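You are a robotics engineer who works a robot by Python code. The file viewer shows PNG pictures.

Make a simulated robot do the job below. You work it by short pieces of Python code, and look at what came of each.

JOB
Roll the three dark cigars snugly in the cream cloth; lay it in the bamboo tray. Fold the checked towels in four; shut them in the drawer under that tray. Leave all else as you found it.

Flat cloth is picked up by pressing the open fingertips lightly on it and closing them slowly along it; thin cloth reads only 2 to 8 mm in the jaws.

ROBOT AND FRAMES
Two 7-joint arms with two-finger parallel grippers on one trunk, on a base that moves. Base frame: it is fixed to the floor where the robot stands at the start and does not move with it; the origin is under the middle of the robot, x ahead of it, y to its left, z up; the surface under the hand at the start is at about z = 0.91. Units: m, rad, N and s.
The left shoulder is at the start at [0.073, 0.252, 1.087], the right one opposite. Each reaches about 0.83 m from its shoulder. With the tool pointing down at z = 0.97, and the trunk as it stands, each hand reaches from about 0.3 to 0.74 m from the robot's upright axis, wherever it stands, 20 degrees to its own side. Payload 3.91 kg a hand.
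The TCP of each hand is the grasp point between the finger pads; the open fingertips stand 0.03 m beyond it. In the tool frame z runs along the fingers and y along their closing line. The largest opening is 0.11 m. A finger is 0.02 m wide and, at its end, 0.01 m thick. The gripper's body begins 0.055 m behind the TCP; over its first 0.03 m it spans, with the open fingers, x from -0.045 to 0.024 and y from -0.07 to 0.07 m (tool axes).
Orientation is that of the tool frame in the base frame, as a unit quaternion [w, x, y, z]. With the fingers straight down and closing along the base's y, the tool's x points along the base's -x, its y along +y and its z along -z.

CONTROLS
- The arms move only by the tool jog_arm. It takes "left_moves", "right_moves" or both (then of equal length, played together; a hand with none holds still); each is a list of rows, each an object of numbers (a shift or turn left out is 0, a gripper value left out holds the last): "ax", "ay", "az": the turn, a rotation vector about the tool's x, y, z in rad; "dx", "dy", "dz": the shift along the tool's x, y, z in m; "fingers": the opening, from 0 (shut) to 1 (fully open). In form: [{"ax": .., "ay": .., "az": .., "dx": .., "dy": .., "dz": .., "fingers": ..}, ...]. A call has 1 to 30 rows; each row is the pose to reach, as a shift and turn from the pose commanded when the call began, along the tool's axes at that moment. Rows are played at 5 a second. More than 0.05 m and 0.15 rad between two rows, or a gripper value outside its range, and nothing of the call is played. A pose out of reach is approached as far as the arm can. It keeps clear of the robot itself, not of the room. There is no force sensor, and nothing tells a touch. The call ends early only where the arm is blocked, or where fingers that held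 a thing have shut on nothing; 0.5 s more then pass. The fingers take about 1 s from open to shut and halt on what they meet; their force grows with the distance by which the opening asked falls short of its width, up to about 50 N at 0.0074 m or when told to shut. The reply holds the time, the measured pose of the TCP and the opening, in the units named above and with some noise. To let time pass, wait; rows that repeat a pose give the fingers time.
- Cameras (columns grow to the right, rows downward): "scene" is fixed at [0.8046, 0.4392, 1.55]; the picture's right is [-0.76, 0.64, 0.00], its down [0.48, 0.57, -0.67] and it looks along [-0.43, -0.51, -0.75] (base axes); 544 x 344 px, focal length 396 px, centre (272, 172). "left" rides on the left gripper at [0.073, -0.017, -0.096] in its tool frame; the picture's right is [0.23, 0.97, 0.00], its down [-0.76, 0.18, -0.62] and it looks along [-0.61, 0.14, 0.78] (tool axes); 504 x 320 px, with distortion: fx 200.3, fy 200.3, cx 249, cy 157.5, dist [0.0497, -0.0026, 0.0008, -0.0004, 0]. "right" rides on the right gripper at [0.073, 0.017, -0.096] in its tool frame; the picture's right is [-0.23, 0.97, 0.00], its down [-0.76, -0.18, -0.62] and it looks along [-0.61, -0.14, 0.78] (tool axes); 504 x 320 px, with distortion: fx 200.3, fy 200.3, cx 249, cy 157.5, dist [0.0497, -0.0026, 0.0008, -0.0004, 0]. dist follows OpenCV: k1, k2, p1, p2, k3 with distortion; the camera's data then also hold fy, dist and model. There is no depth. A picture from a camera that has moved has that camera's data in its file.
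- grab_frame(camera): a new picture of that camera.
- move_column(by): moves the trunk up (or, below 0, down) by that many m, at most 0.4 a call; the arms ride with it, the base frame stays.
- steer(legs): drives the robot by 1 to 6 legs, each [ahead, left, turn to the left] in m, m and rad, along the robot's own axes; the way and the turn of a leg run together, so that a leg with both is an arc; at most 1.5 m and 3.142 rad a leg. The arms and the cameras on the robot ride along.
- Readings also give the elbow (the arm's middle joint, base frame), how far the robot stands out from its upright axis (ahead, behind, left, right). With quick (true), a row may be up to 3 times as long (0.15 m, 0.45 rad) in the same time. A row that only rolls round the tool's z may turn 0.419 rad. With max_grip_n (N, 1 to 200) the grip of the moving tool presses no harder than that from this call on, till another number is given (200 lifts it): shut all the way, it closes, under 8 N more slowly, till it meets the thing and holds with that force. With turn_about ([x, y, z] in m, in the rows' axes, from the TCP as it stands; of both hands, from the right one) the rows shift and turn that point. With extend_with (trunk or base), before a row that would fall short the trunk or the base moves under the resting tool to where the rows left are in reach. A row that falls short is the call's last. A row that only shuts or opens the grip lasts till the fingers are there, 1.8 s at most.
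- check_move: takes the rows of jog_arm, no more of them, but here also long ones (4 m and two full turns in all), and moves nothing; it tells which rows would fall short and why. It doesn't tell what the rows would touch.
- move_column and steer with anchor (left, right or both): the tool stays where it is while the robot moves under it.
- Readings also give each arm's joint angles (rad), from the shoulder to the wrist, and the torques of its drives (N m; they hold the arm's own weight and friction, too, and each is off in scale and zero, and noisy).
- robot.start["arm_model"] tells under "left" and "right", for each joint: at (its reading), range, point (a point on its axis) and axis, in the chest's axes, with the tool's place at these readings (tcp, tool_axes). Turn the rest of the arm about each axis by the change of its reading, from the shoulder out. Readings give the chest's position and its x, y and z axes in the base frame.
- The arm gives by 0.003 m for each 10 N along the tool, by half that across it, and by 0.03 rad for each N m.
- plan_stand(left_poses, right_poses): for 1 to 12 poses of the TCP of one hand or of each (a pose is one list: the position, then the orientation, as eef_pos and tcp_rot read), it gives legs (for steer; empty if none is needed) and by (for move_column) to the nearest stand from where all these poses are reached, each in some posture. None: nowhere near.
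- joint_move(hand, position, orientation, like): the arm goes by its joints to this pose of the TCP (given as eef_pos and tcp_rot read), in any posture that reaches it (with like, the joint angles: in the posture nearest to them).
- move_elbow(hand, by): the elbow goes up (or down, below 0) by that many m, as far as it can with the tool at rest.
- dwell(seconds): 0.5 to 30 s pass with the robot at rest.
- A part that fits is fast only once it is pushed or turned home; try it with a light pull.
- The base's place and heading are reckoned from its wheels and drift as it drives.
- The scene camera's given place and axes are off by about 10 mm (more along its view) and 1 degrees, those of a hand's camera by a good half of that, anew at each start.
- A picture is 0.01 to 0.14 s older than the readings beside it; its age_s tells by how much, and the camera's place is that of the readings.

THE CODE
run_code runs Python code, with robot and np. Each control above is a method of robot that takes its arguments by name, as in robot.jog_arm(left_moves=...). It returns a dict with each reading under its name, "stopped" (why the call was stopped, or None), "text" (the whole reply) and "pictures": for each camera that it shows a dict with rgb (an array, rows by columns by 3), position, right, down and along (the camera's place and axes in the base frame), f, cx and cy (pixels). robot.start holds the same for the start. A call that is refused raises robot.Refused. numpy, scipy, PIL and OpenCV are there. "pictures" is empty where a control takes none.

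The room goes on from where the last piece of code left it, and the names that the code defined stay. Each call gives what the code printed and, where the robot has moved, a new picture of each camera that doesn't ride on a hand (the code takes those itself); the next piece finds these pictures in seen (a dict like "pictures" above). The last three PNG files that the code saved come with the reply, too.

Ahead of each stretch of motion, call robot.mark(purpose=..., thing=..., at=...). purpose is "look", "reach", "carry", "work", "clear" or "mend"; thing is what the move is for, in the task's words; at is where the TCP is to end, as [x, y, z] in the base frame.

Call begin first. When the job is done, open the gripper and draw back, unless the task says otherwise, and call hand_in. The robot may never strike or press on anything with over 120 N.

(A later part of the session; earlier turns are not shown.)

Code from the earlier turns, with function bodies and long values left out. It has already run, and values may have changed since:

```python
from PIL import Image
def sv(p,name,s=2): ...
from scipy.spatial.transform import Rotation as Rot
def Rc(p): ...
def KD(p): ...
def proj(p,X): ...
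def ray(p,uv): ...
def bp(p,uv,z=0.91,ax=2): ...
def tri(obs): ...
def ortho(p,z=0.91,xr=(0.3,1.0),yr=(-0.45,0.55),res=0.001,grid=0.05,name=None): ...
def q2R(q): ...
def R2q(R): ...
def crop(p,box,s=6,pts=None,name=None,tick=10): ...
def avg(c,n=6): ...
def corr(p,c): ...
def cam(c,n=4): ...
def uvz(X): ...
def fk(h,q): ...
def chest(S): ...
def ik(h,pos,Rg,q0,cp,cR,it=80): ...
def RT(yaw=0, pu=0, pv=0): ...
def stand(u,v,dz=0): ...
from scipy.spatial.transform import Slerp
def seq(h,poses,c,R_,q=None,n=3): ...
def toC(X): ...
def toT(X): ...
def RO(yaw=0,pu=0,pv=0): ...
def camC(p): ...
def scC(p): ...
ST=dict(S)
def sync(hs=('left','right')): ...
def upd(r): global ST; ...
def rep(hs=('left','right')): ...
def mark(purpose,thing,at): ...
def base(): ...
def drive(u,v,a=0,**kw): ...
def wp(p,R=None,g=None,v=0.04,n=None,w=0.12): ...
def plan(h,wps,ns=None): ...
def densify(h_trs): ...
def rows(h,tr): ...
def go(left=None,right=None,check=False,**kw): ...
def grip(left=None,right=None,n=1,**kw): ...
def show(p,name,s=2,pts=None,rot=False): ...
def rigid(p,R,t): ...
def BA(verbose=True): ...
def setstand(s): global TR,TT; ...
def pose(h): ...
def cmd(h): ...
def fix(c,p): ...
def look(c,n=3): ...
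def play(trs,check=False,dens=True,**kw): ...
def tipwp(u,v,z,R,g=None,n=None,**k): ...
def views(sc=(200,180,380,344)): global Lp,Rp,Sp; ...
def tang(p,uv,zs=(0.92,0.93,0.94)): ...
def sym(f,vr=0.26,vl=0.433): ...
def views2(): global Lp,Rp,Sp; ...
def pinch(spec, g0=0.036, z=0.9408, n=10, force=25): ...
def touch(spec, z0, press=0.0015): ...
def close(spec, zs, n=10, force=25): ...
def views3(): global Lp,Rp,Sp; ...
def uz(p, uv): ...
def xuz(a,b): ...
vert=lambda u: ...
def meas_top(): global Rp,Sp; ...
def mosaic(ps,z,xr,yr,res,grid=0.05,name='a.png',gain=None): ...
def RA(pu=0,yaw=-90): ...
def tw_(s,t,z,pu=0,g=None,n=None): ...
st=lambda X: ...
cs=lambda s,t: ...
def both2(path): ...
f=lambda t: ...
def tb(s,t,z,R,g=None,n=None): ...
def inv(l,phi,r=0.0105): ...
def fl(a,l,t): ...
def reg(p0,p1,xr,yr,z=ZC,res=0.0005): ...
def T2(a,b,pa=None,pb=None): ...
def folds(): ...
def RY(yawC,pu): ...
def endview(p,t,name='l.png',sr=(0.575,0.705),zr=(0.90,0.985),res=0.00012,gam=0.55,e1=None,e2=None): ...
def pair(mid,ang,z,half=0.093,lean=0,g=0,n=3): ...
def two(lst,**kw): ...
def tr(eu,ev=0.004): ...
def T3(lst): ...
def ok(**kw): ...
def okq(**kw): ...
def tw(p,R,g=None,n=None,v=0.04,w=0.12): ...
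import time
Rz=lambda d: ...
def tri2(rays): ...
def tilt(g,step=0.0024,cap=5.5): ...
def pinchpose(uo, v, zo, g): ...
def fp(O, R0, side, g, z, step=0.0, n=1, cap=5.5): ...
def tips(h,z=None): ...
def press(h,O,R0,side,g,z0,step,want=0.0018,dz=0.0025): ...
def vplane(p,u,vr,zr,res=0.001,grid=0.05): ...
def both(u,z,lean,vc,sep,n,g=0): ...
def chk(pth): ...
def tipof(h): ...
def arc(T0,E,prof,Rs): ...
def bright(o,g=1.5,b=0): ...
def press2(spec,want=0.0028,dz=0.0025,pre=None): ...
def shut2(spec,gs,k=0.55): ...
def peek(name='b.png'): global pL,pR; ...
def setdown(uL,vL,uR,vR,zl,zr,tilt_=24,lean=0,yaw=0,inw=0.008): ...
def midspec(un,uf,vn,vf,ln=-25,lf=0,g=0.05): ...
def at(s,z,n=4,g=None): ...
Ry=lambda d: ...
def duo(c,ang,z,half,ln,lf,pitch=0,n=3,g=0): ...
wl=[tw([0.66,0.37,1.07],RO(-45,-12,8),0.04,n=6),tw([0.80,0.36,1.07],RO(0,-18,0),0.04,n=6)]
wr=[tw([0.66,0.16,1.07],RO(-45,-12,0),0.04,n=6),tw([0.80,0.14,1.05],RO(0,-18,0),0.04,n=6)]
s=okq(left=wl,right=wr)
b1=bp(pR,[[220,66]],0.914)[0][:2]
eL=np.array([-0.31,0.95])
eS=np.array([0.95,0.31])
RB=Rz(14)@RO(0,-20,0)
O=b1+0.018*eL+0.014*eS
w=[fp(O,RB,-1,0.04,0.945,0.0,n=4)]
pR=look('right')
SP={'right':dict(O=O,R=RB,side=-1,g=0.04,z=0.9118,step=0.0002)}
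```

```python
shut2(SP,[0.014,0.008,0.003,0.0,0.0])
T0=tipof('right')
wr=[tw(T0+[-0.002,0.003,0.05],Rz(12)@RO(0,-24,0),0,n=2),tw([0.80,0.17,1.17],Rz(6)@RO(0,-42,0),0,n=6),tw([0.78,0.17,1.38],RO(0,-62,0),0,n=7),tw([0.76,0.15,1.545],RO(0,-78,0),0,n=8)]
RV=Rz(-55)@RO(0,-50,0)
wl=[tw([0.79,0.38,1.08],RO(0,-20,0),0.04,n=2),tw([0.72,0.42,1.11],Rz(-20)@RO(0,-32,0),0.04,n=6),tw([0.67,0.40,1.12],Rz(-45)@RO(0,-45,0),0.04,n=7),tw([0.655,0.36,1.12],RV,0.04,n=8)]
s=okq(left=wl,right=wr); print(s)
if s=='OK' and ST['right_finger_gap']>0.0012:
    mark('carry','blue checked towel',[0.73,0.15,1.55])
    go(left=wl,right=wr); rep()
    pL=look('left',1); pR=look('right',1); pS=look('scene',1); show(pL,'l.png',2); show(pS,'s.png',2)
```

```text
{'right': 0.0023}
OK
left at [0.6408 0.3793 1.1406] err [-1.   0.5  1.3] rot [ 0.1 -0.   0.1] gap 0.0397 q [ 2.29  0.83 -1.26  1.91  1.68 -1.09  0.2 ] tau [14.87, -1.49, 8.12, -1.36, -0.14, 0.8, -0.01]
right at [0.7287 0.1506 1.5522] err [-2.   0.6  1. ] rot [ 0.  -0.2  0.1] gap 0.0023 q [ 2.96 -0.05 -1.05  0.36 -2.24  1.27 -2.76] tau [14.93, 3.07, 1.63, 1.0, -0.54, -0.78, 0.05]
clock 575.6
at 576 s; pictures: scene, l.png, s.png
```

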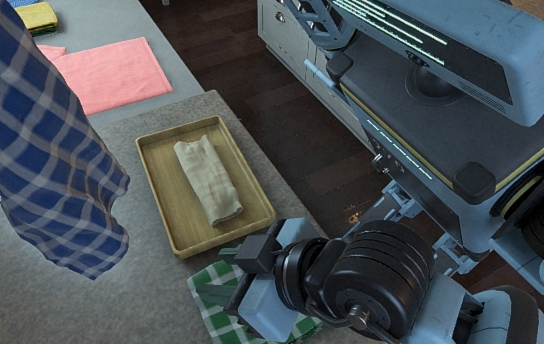

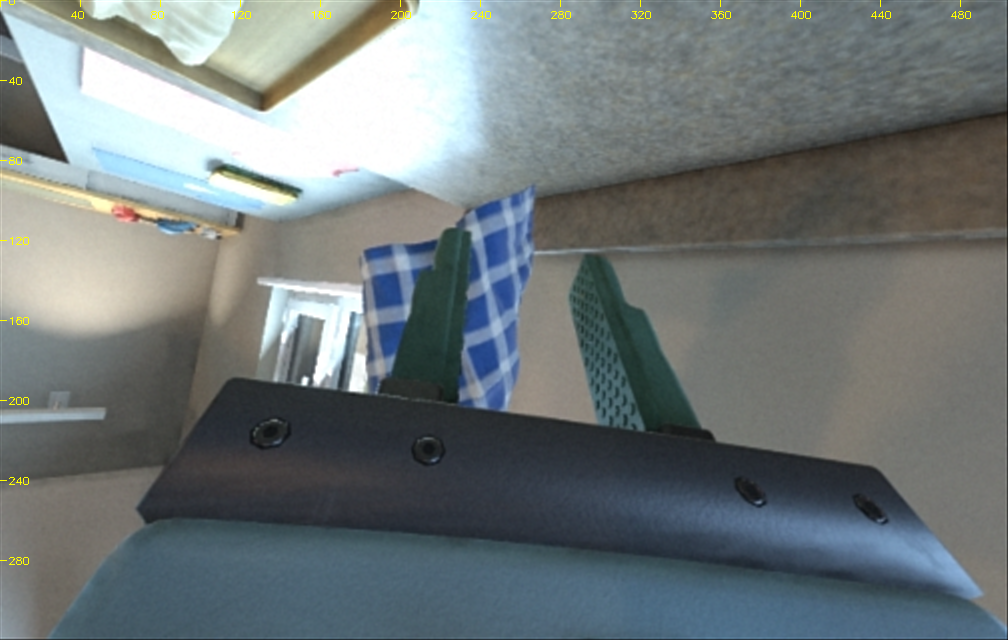

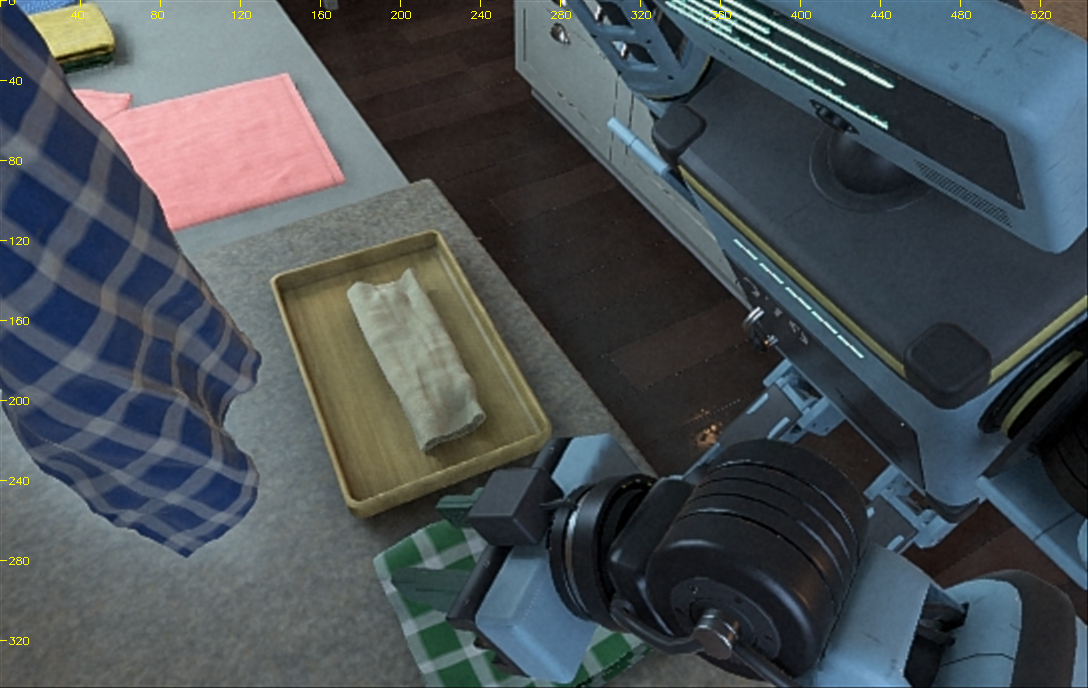

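```python
pL=look('left',2); pS=look('scene',2); pR=look('right',2)
o=crop(pL,(150,70,310,220),6); Image.fromarray(o).save('a.png'); Image.fromarray(bright(crop(pS,(0,100,170,300),5),1.8)).save('b.png'); show(pR,'r.png',2)
```

```text
at 580 s; pictures: a.png, b.png, r.png
```

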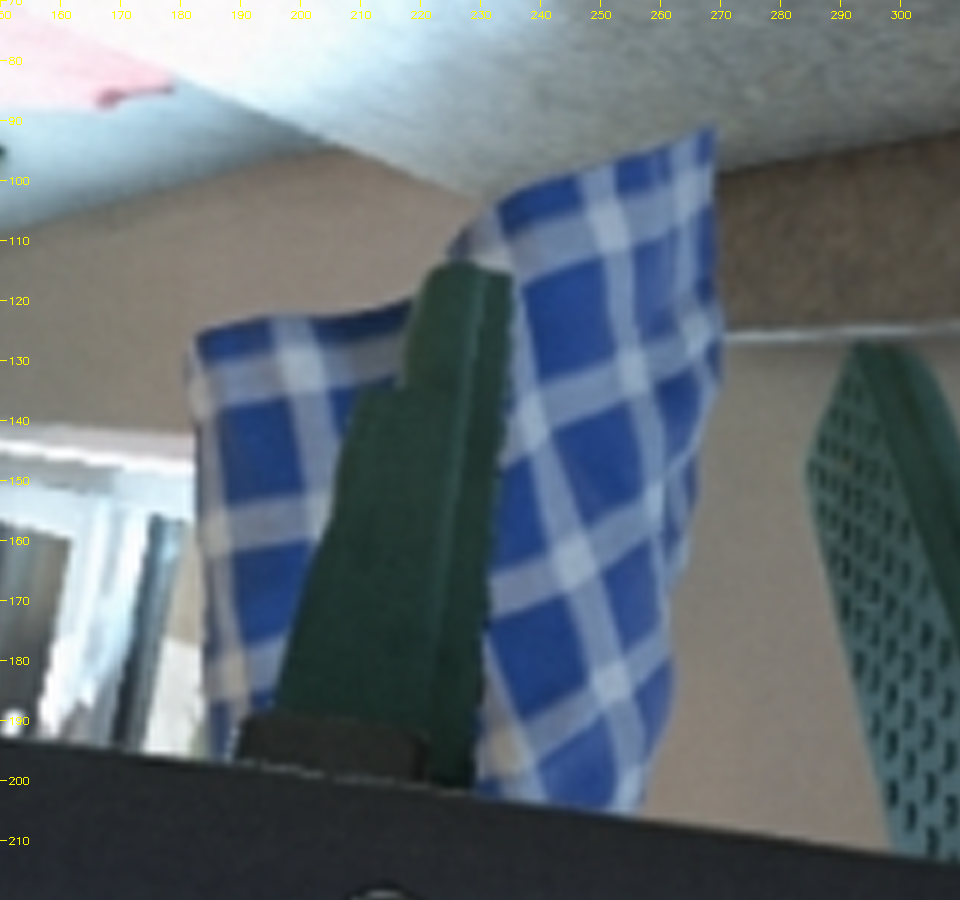

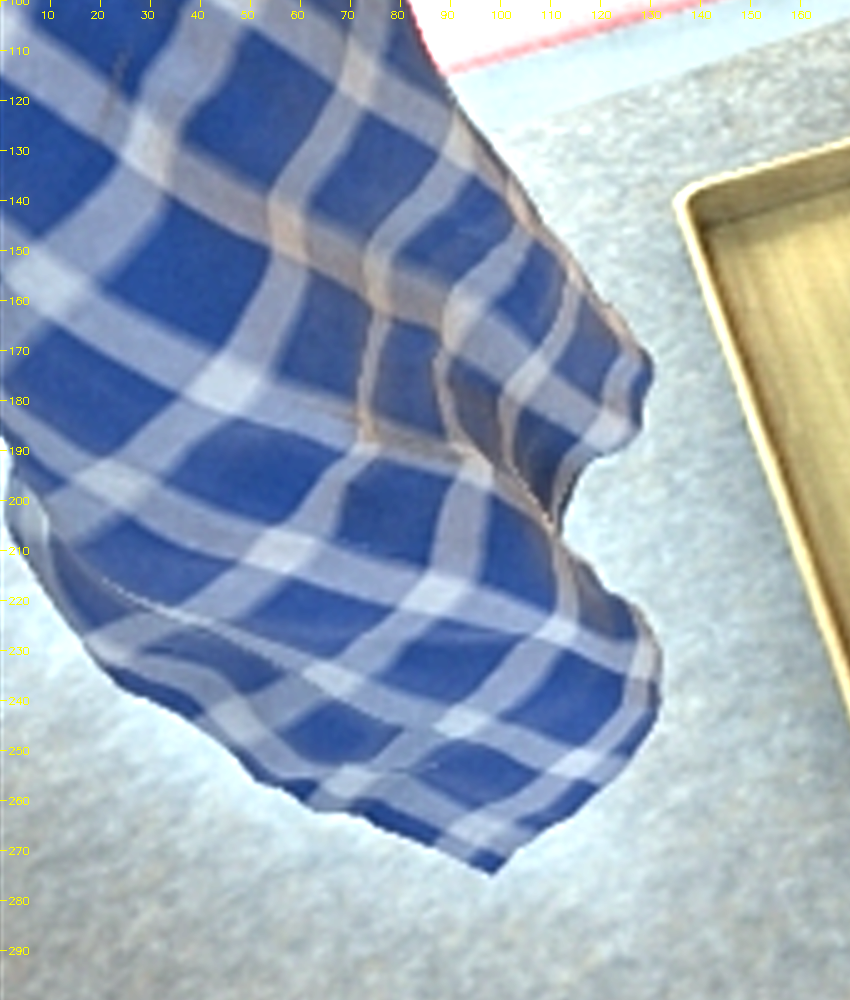

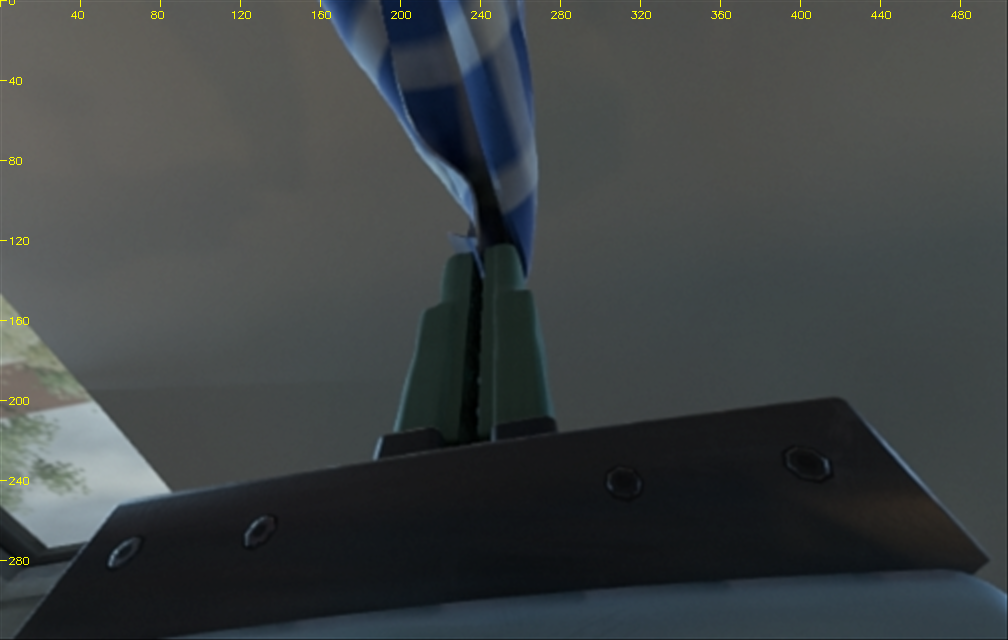

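```python
print(tri([(pL,[268,91]),(pS,[98,274])]), tri([(pL,[183,128]),(pS,[128,172])]))
pr,Rr0=cmd('right')
mark('work','blue checked towel',pr)
w=[wp(pr,Rr0@Rz(a),0,n=4) for a in (45,90,130)]
s=okq(right=w); print(s)
if s=='OK':
    go(right=w); rep(['right']); time.sleep(3)
    pL=look('left',1); pS=look('scene',1); show(pL,'l.png',2); Image.fromarray(bright(crop(pS,(0,0,220,300),3),1.8)).save('b.png')
```

```text
(array([0.7866, 0.2318, 1.0188]), [0.001, 0.001]) (array([0.6943, 0.1427, 1.1021]), [0.0015, 0.0015])
OK
right at [0.7292 0.15   1.5521] err [-1.5 -0.   0.9] rot [-0.1 -0.3 -0.1] gap 0.0023 q [ 2.95 -0.06 -0.98  0.36 -2.33  1.28 -0.5 ] tau [15.91, 2.85, 0.97, 1.17, -0.25, -0.93, 0.07]
clock 584.9
at 588 s; pictures: scene, l.png, b.png
```

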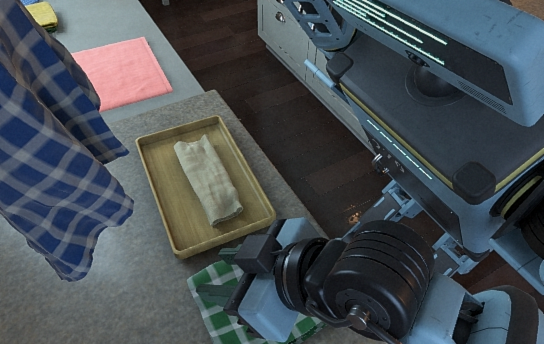

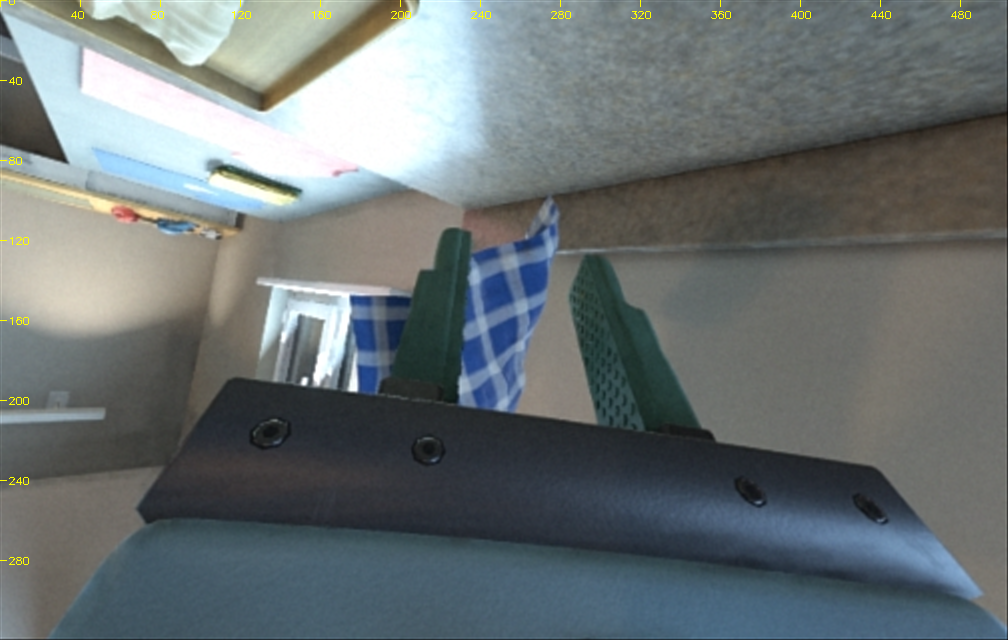

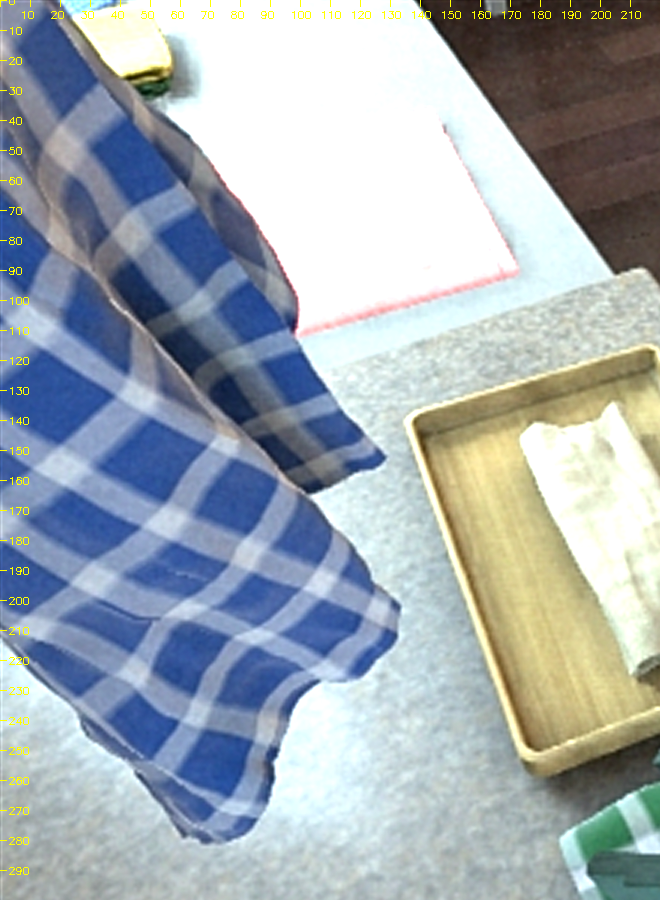

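```python
time.sleep(2)
pL=look('left',2); pS=look('scene',2)
Image.fromarray(crop(pL,(160,130,240,210),11)).save('a.png'); Image.fromarray(bright(crop(pS,(60,80,150,180),9),1.8)).save('b.png')
```

```text
at 588 s; pictures: a.png, b.png
```

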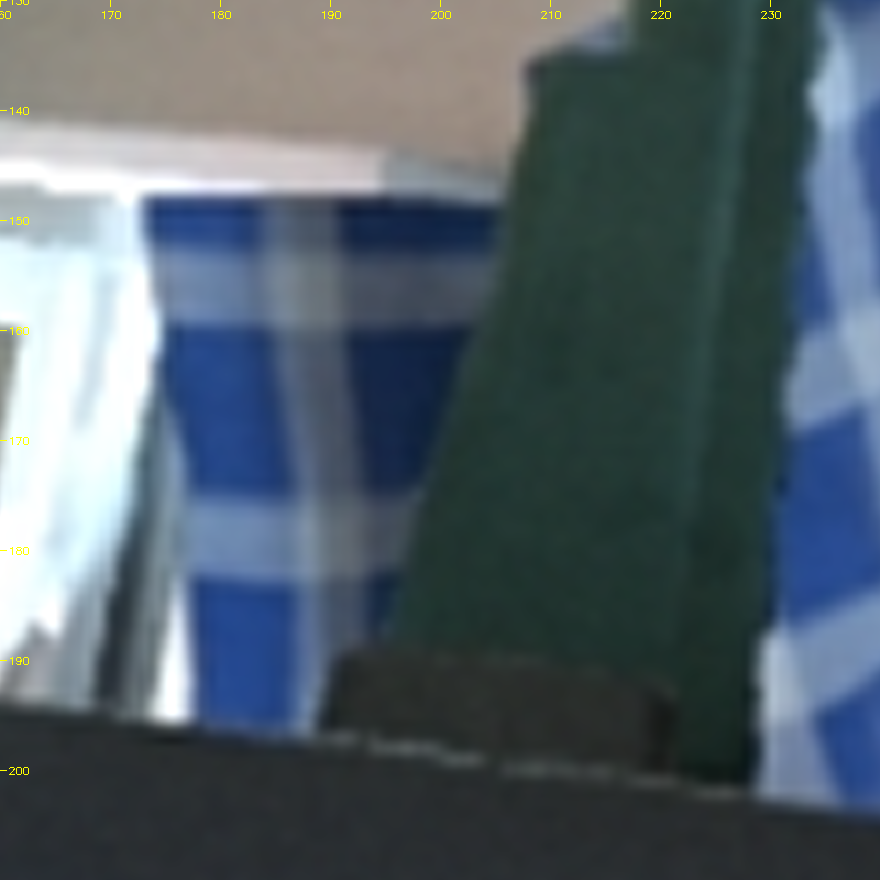

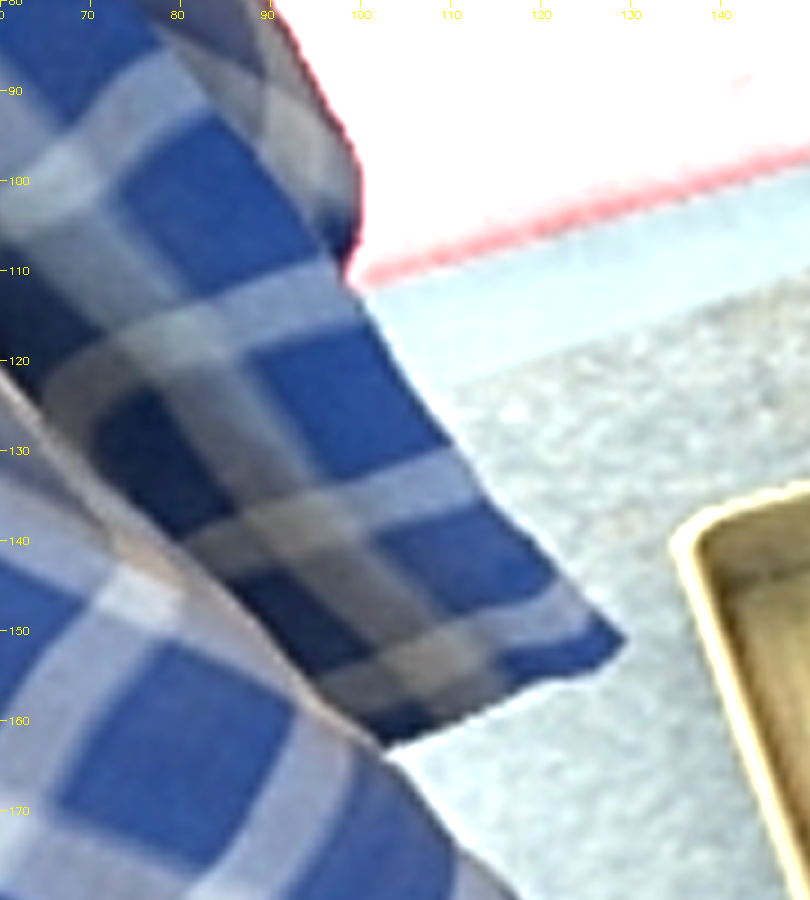

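```python
for n,a,b in [('X',[173,148],[129.5,151]),('e1',[174.3,156],[124,146.5]),('e2',[177,178.7],[111.5,132]),('x11',[187.5,156],[109,153]),('x12',[190.5,179],[93,138]),('b1',[187,147.6],[114,158.5]),('b2',[200,148],[102,163.5])]:
    print(n,tri([(pL,a),(pS,b)]))
print(tri([(pL,[277,99]),(pS,[70,281])]))
```

```text
X (array([0.683 , 0.141 , 1.1381]), [0.0001, 0.0001])
e1 (array([0.6875, 0.1416, 1.1503]), [0.0005, 0.0005])
e2 (array([0.6961, 0.1468, 1.1861]), [0.0003, 0.0003])
x11 (array([0.7096, 0.1411, 1.1472]), [0.0001, 0.0001])
x12 (array([0.7201, 0.1457, 1.1853]), [0.0001, 0.0001])
b1 (array([0.7064, 0.1402, 1.1333]), [0.0002, 0.0002])
b2 (array([0.7261, 0.1425, 1.1314]), [0.0033, 0.0033])
(array([0.8237, 0.2222, 1.018 ]), [0.0016, 0.0016])
at 588 s; pictures: none, as the robot has not moved
```

```python
RG=RO(0,-88,0)
mark('reach','blue checked towel',[0.676,0.141,1.149])
wl=[tw([0.635,0.26,1.135],Rz(-30)@RO(0,-68,0),0.04,n=5),tw([0.63,0.15,1.148],RG,0.04,n=5)]
s=okq(left=wl+[tw([0.706,0.141,1.148],RG,0.04,n=3)]); print(s)
if s=='OK':
    go(left=wl); rep(['left'])
    pL=look('left',2); pS=look('scene',2); show(pL,'l.png',2); Image.fromarray(bright(crop(pS,(60,80,210,220),6),1.6)).save('b.png')
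```

```text
OK
left at [0.6    0.1512 1.15  ] err [0.  1.2 0.9] rot [ 0.  -0.3  0. ] gap 0.0397 q [ 2.42 -0.12 -1.6   1.81  0.37 -1.91  1.73] tau [13.94, 2.21, 7.82, -1.75, -1.03, 0.04, -0.05]
clock 591.0
at 592 s; pictures: scene, l.png, b.png
```

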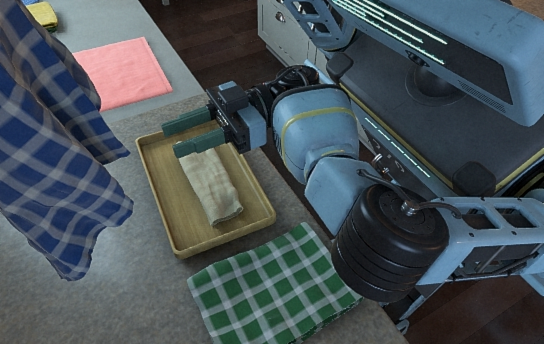

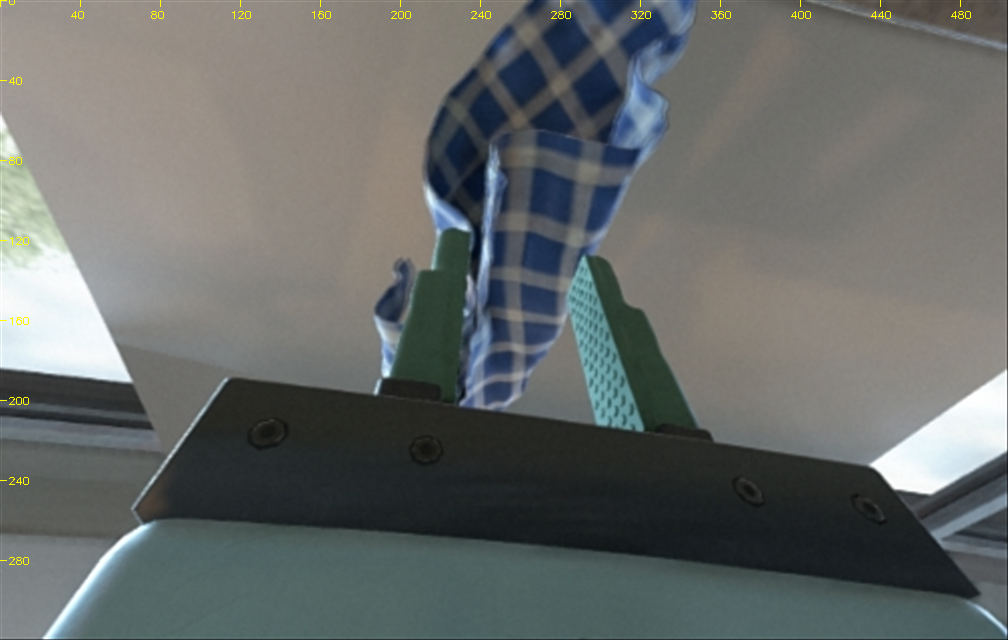

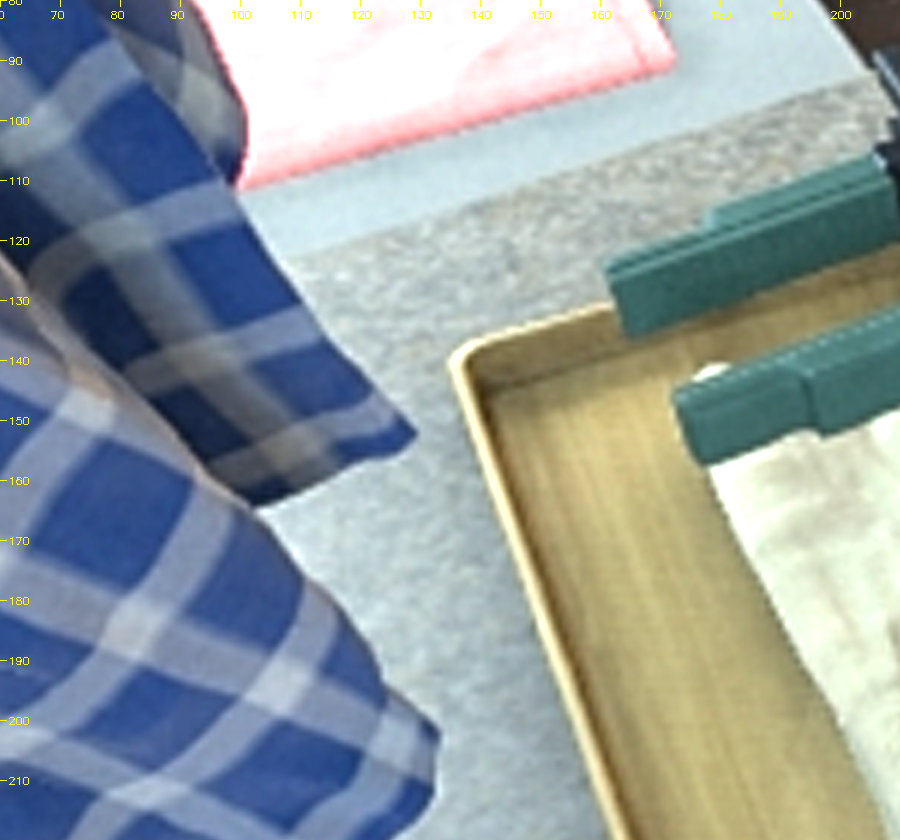

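```python
print(proj(pL,np.array([[0.683,0.141,1.138],[0.696,0.147,1.186],[0.7064,0.1402,1.1333]])).round(1), tri([(pL,[250,90]),(pS,[129.5,152])]))
go(left=[tw([0.67,0.143,1.148],RG,0.036,n=2),tw([0.706,0.142,1.148],RG,0.032,n=3)])
pL=look('left',2); pS=look('scene',2); Image.fromarray(crop(pL,(190,60,320,190),7)).save('a.png'); Image.fromarray(bright(crop(pS,(60,80,210,220),6),1.6)).save('b.png')
```

```text
[[250.4  90.8]
 [246.  130.9]
 [250.2  77.7]] (array([0.6834, 0.1409, 1.137 ]), [0.0006, 0.0006])
at 594 s; pictures: scene, a.png, b.png
```

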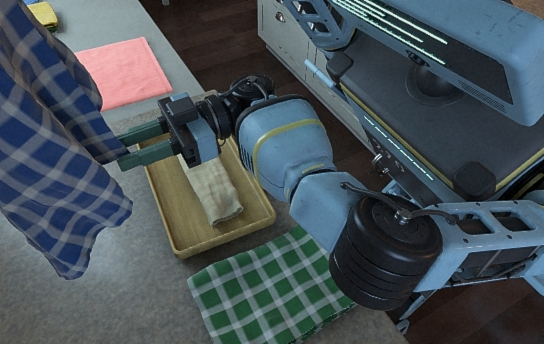

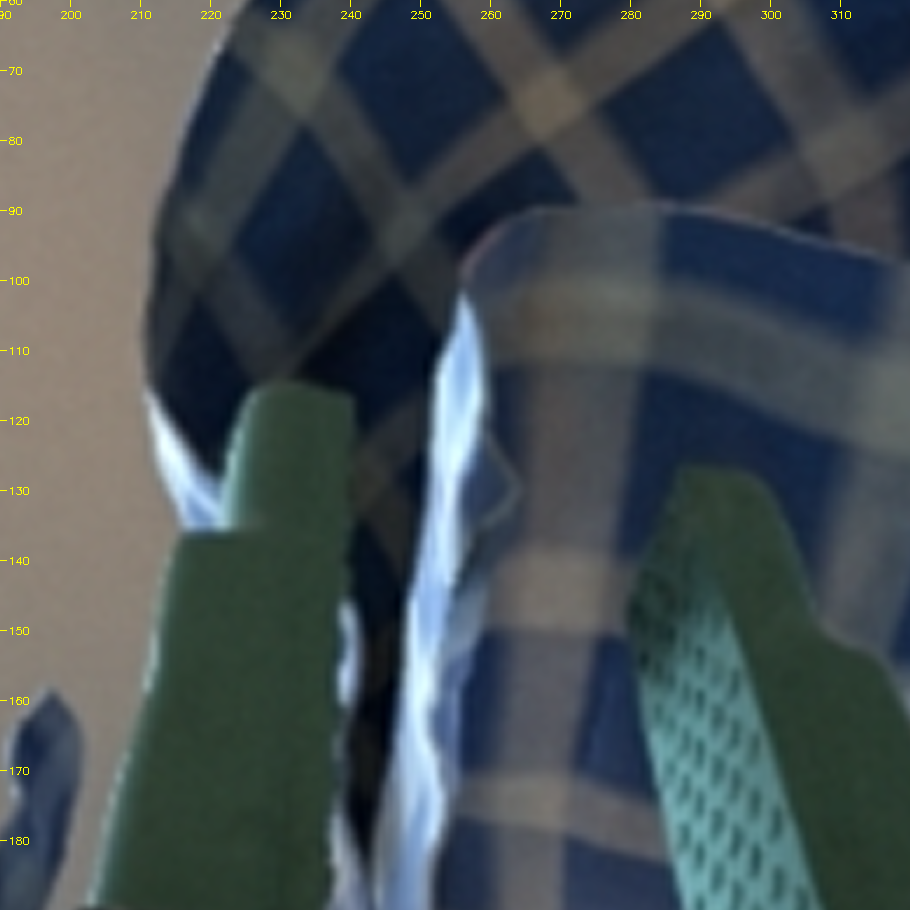

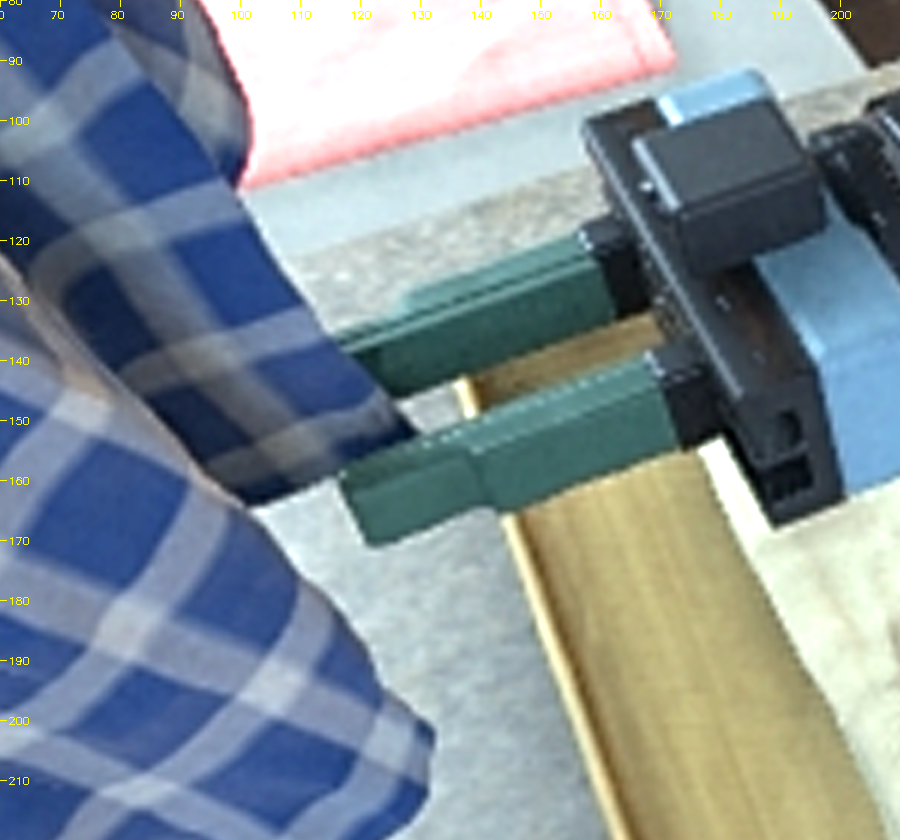

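```python
mark('work','blue checked towel',[0.715,0.45,1.35])
try: go(left=[tw([0.707,0.1405,1.148],RG,0.0,n=5),tw([0.707,0.1405,1.148],RG,0.0,n=1)],max_grip_n=25)
except RuntimeError as e: print(e)
print(ST['left_finger_gap'])
RLh=lambda pitch,pv=10: Ry(pitch)@RO(-90,0,pv)
def slerp(A,B,s): return Slerp([0,1],Rot.from_matrix([A,B]))([s]).as_matrix()[0]
wl=[tw([0.715,0.20,1.20],slerp(RG,RLh(-42),0.2),0,n=4),tw([0.735,0.33,1.28],slerp(RG,RLh(-42),0.6),0,n=6),tw([0.74,0.455,1.33],RLh(-42),0,n=6)]
wr=[tw([0.755,0.13,1.53],RO(0,-76,0)@Rz(104),0,n=4),tw([0.75,0.10,1.45],RO(0,-62,0)@Rz(52),0,n=6),tw([0.74,0.08,1.33],RO(0,-42,0),0,n=6)]
s=okq(left=wl,right=wr); print(s)
if s=='OK':
    go(left=wl,right=wr); rep(); time.sleep(2)
    pL=look('left',1); pR=look('right',1); pS=look('scene',1); show(pL,'l.png',2); show(pR,'r.png',2); show(pS,'s.png',2)
```

```text
0.002
OK
left at [0.7199 0.4608 1.3517] err [-0.3  0.6 -0.3] rot [-0.1 -0.1  0.1] gap 0.002 q [ 2.74  0.46 -1.31  1.07  1.53 -1.62 -0.96] tau [16.72, -1.94, 5.31, -0.92, -0.46, 0.77, -0.01]
right at [0.7187 0.0794 1.3528] err [-1.2 -0.6  0.5] rot [-0.  -0.  -0.2] gap 0.0026 q [ 2.68  0.35 -1.13  1.02 -1.91  1.82 -2.54] tau [17.9, -0.85, 4.92, -1.12, -0.27, -0.36, 0.0]
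clock 602.4
at 604 s; pictures: scene, l.png, r.png, s.png
```

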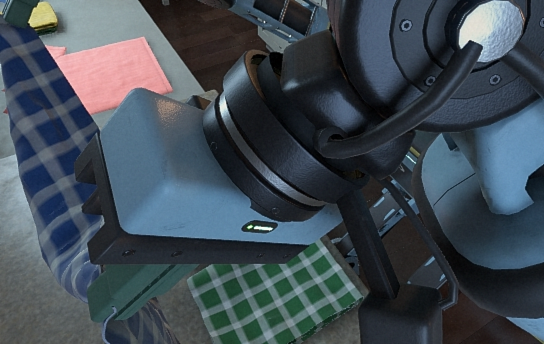

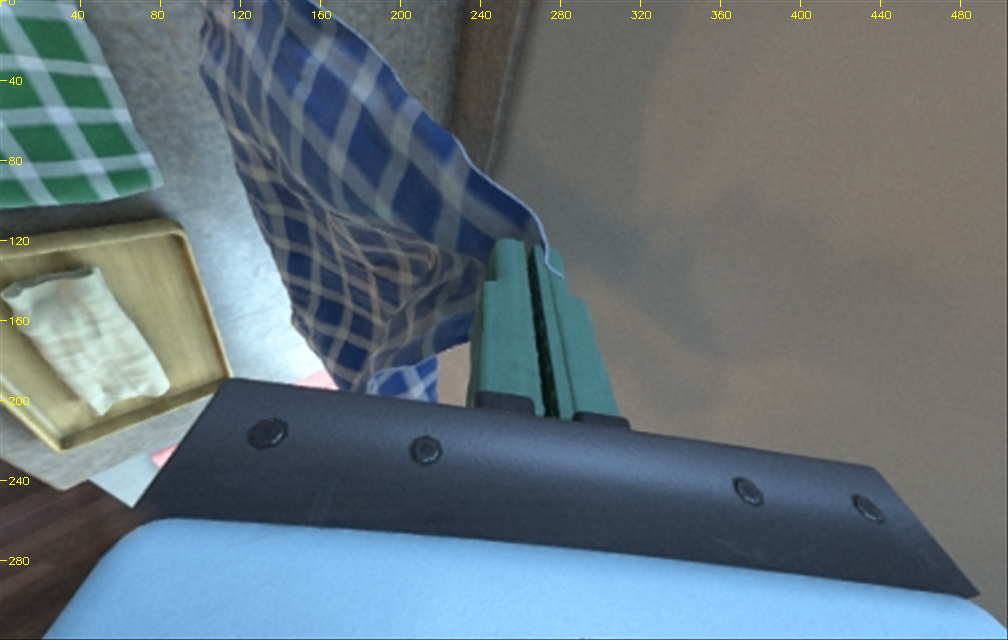

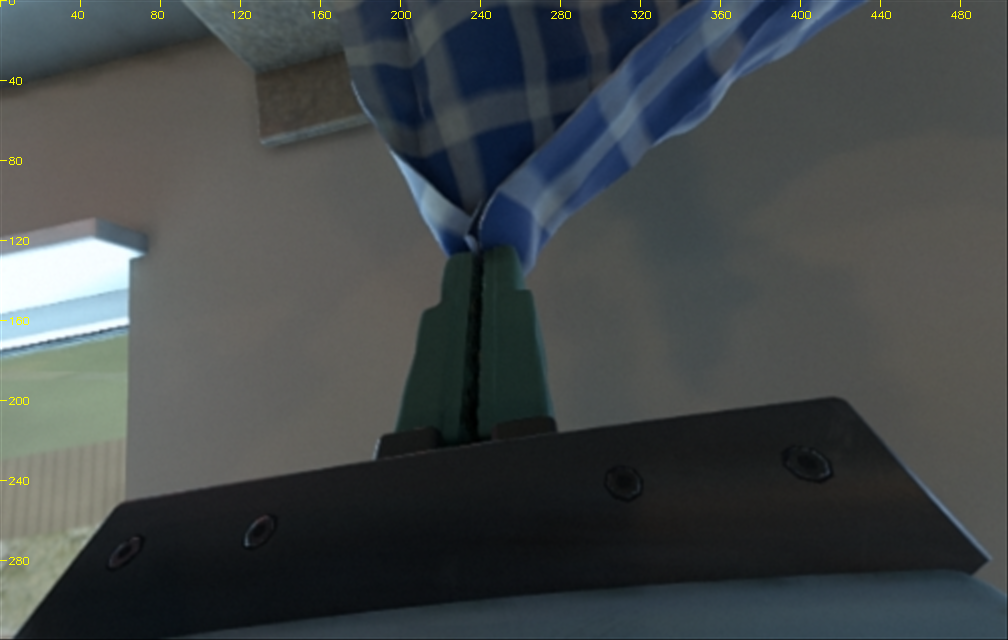

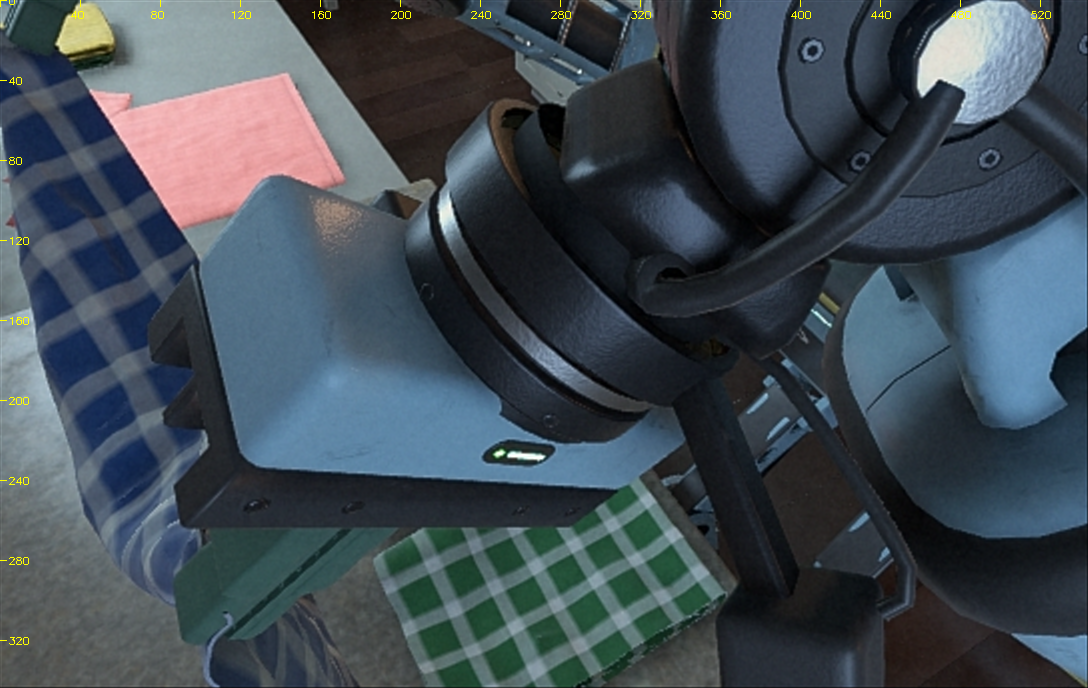

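```python
def bothB(u,z,lean,vc,sep,n,pv=10,dl=(0,0)):
    return tw([u+dl[0],vc+sep/2,z+dl[1]],RLh(lean,pv),0,n=n),tw([u,vc-sep/2,z],RO(0,lean,0),0,n=n)
mark('work','blue checked towel',[0.66,0.27,1.35])
a,b=bothB(0.68,1.33,-38,0.27,0.405,4,dl=(0.004,-0.006))
go(left=[a],right=[b]); rep(); time.sleep(2)
pL=look('left',1); pR=look('right',1); pS=look('scene',1); show(pL,'l.png',2); show(pS,'s.png',2); Image.fromarray(bright(vplane(pR,0.68,(-0.02,0.30),(1.15,1.4),0.0005),1.6)).save('a.png')
```

```text
left at [0.665  0.4782 1.3481] err [-0.9  0.5  0.8] rot [-0.1 -0.2  0.2] gap 0.002 q [ 2.79  0.57 -1.31  1.26  1.63 -1.72 -0.86] tau [15.2, -3.34, 5.26, -2.13, -0.36, 0.52, -0.09]
right at [0.66   0.0679 1.3548] err [-1.6  0.4  1.2] rot [0.1 0.2 0. ] gap 0.0026 q [ 2.7   0.43 -1.08  1.21 -1.81  1.97 -2.44] tau [16.15, -1.61, 4.53, -1.3, -0.37, -0.17, -0.04]
clock 605.7
at 608 s; pictures: scene, l.png, s.png, a.png
```

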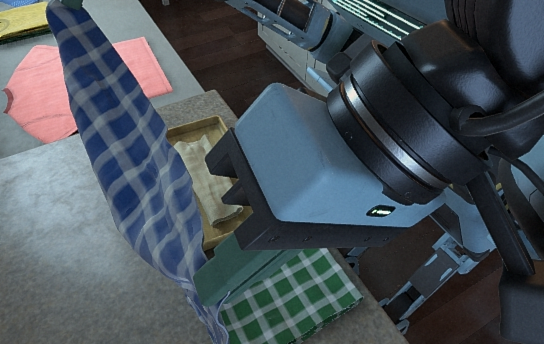

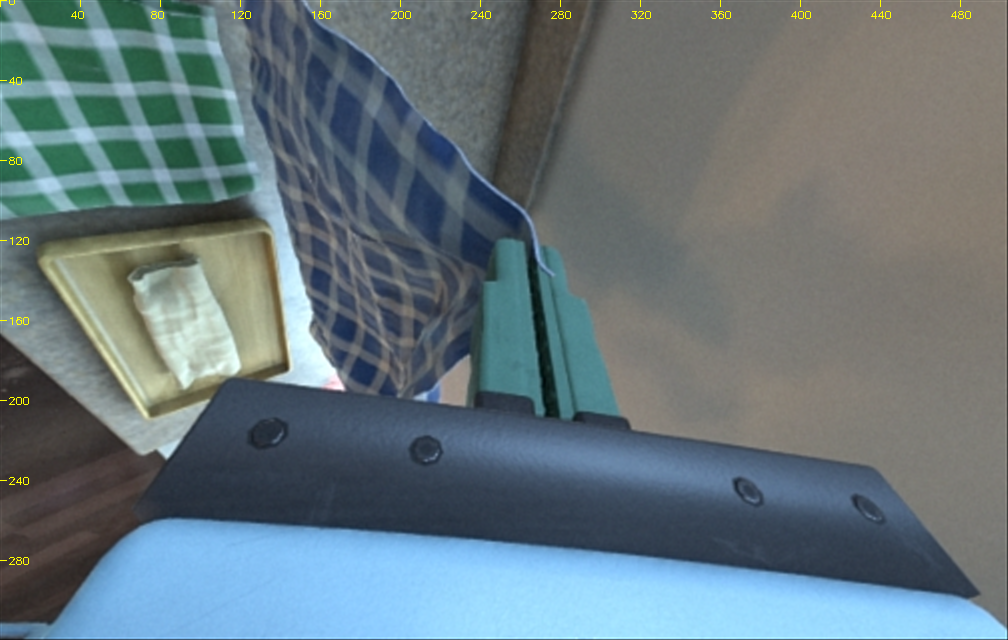

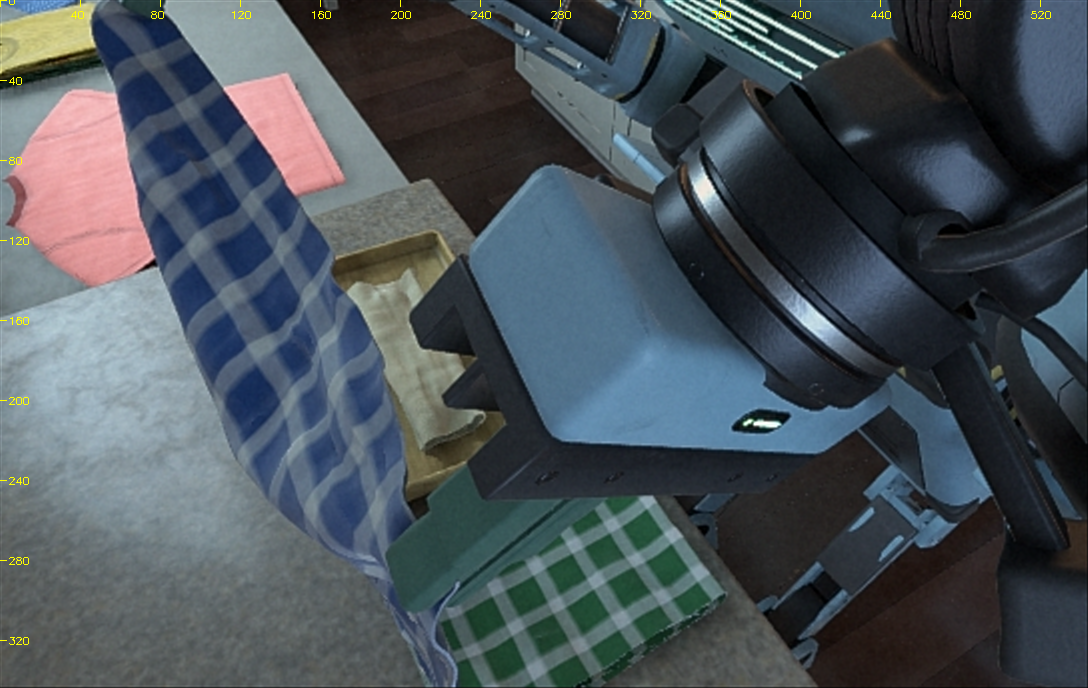

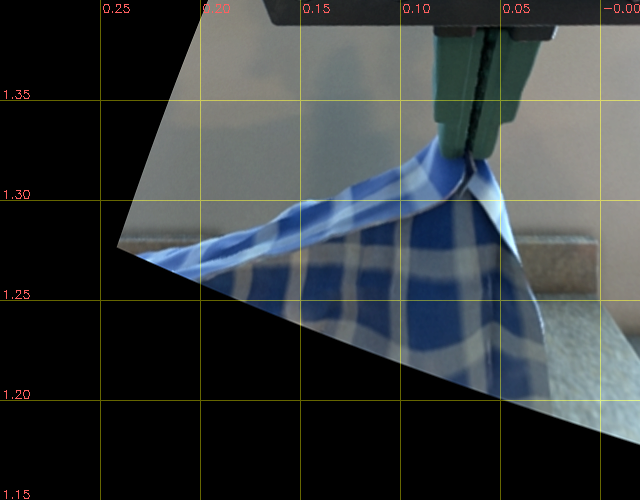

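```python
mark('carry','blue checked towel',[0.56,0.92,1.35])
drive(0.0,0.92,0.0); rep()
pL=look('left',1); pR=look('right',1); show(pL,'l.png',2); show(pR,'r.png',2)
VC=0.92; SEP=0.422
pth=[bothB(0.52,1.31,-25,VC,0.415,3,dl=(0.003,-0.006)),bothB(0.472,1.28,-14,VC,SEP,3,dl=(0.002,-0.008))]
print(chk(pth))
```

```text
base [ 0.0042  0.9288 -0.0097]
left at [0.5671 1.1331 1.3477] err [0. 0. 0.] rot [0. 0. 0.] gap 0.002 q [ 2.78  0.57 -1.31  1.26  1.63 -1.72 -0.86] tau [15.11, -3.26, 5.5, -1.92, -0.35, 0.66, -0.04]
right at [0.5602 0.7229 1.3545] err [0. 0. 0.] rot [0. 0. 0.] gap 0.0026 q [ 2.7   0.44 -1.08  1.2  -1.81  1.97 -2.44] tau [15.51, -1.27, 4.35, -0.79, -0.42, -0.22, 0.01]
clock 614.9
OK
at 616 s; pictures: scene, l.png, r.png
```

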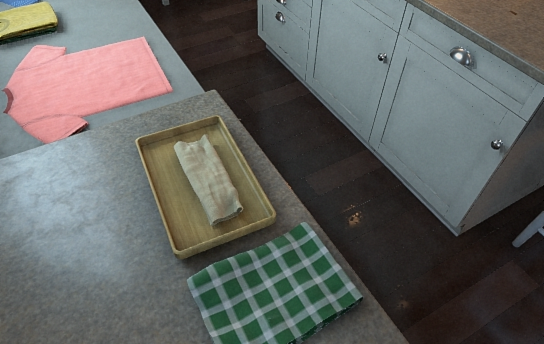

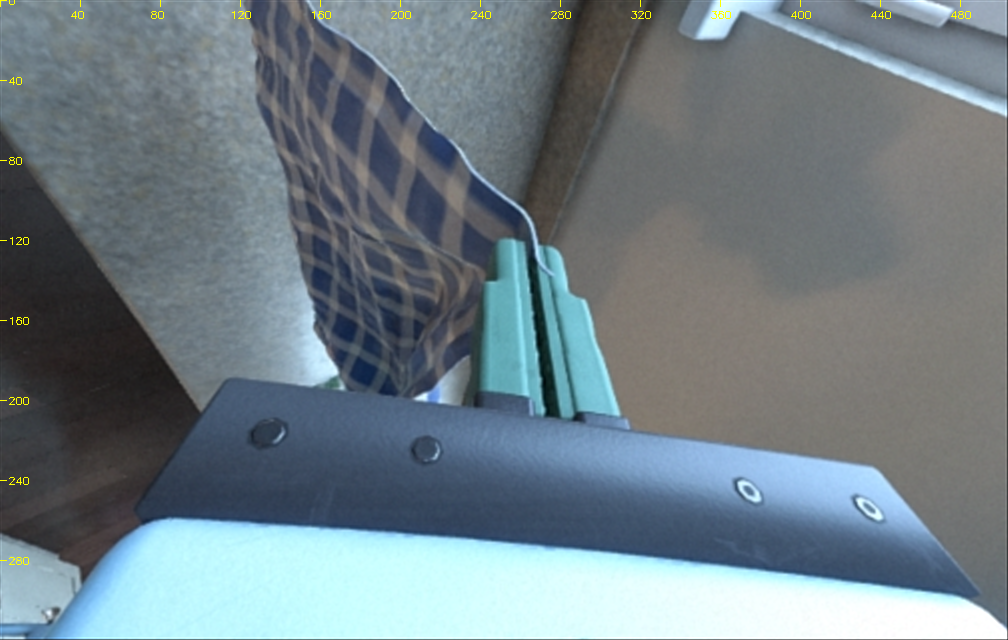

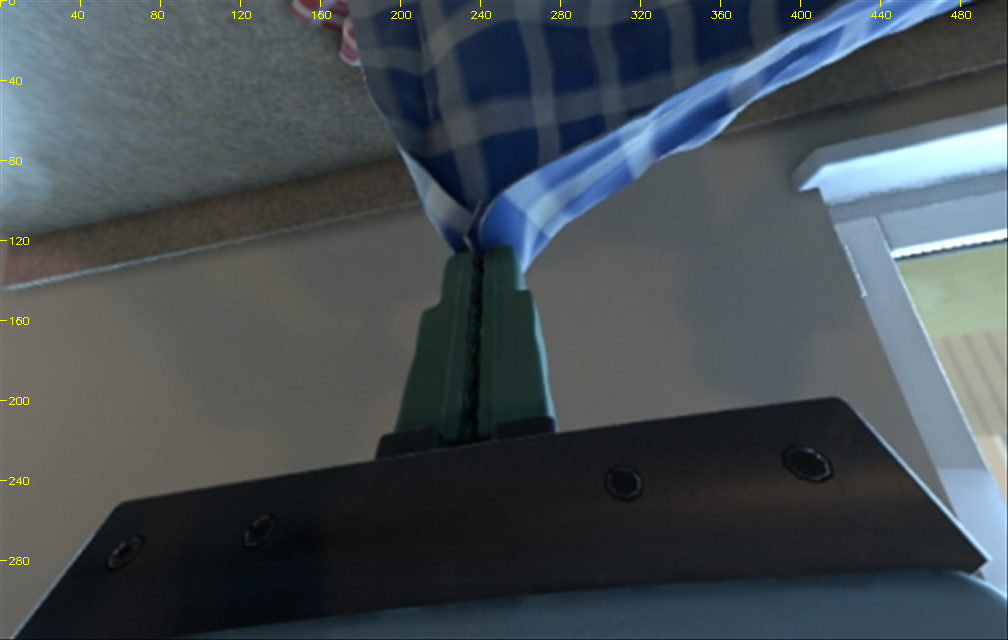

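```python
VC=0.928
pth=[bothB(0.53,1.31,-25,VC,0.415,3,dl=(0.003,-0.006)),bothB(0.478,1.28,-14,VC,SEP,3,dl=(0.002,-0.008))]
mark('work','blue checked towel',[0.47,0.928,1.31])
go(left=[a for a,b in pth],right=[b for a,b in pth]); rep(); time.sleep(2)
pL=look('left',1); pR=look('right',1); show(pL,'l.png',2); show(pR,'r.png',2); Image.fromarray(bright(vplane(pR,0.478,(0.65,0.98),(1.1,1.35),0.0005),1.6)).save('a.png')
```

```text
left at [0.4721 1.1444 1.3007] err [-0.8  0.2 -0. ] rot [ 0.2 -0.1 -0.2] gap 0.002 q [ 2.77  0.66 -1.28  1.41  1.98 -2.01 -0.62] tau [13.49, -3.42, 5.61, -2.24, -0.12, 0.36, 0.04]
right at [0.4709 0.7163 1.3093] err [ 0.2 -0.7  0.2] rot [0.  0.  0.2] gap 0.0026 q [ 2.96  0.56 -1.55  1.33 -1.12  2.01 -2.27] tau [12.68, -3.5, 5.1, -3.77, -0.21, 0.25, -0.1]
clock 617.2
at 620 s; pictures: scene, l.png, r.png, a.png
```

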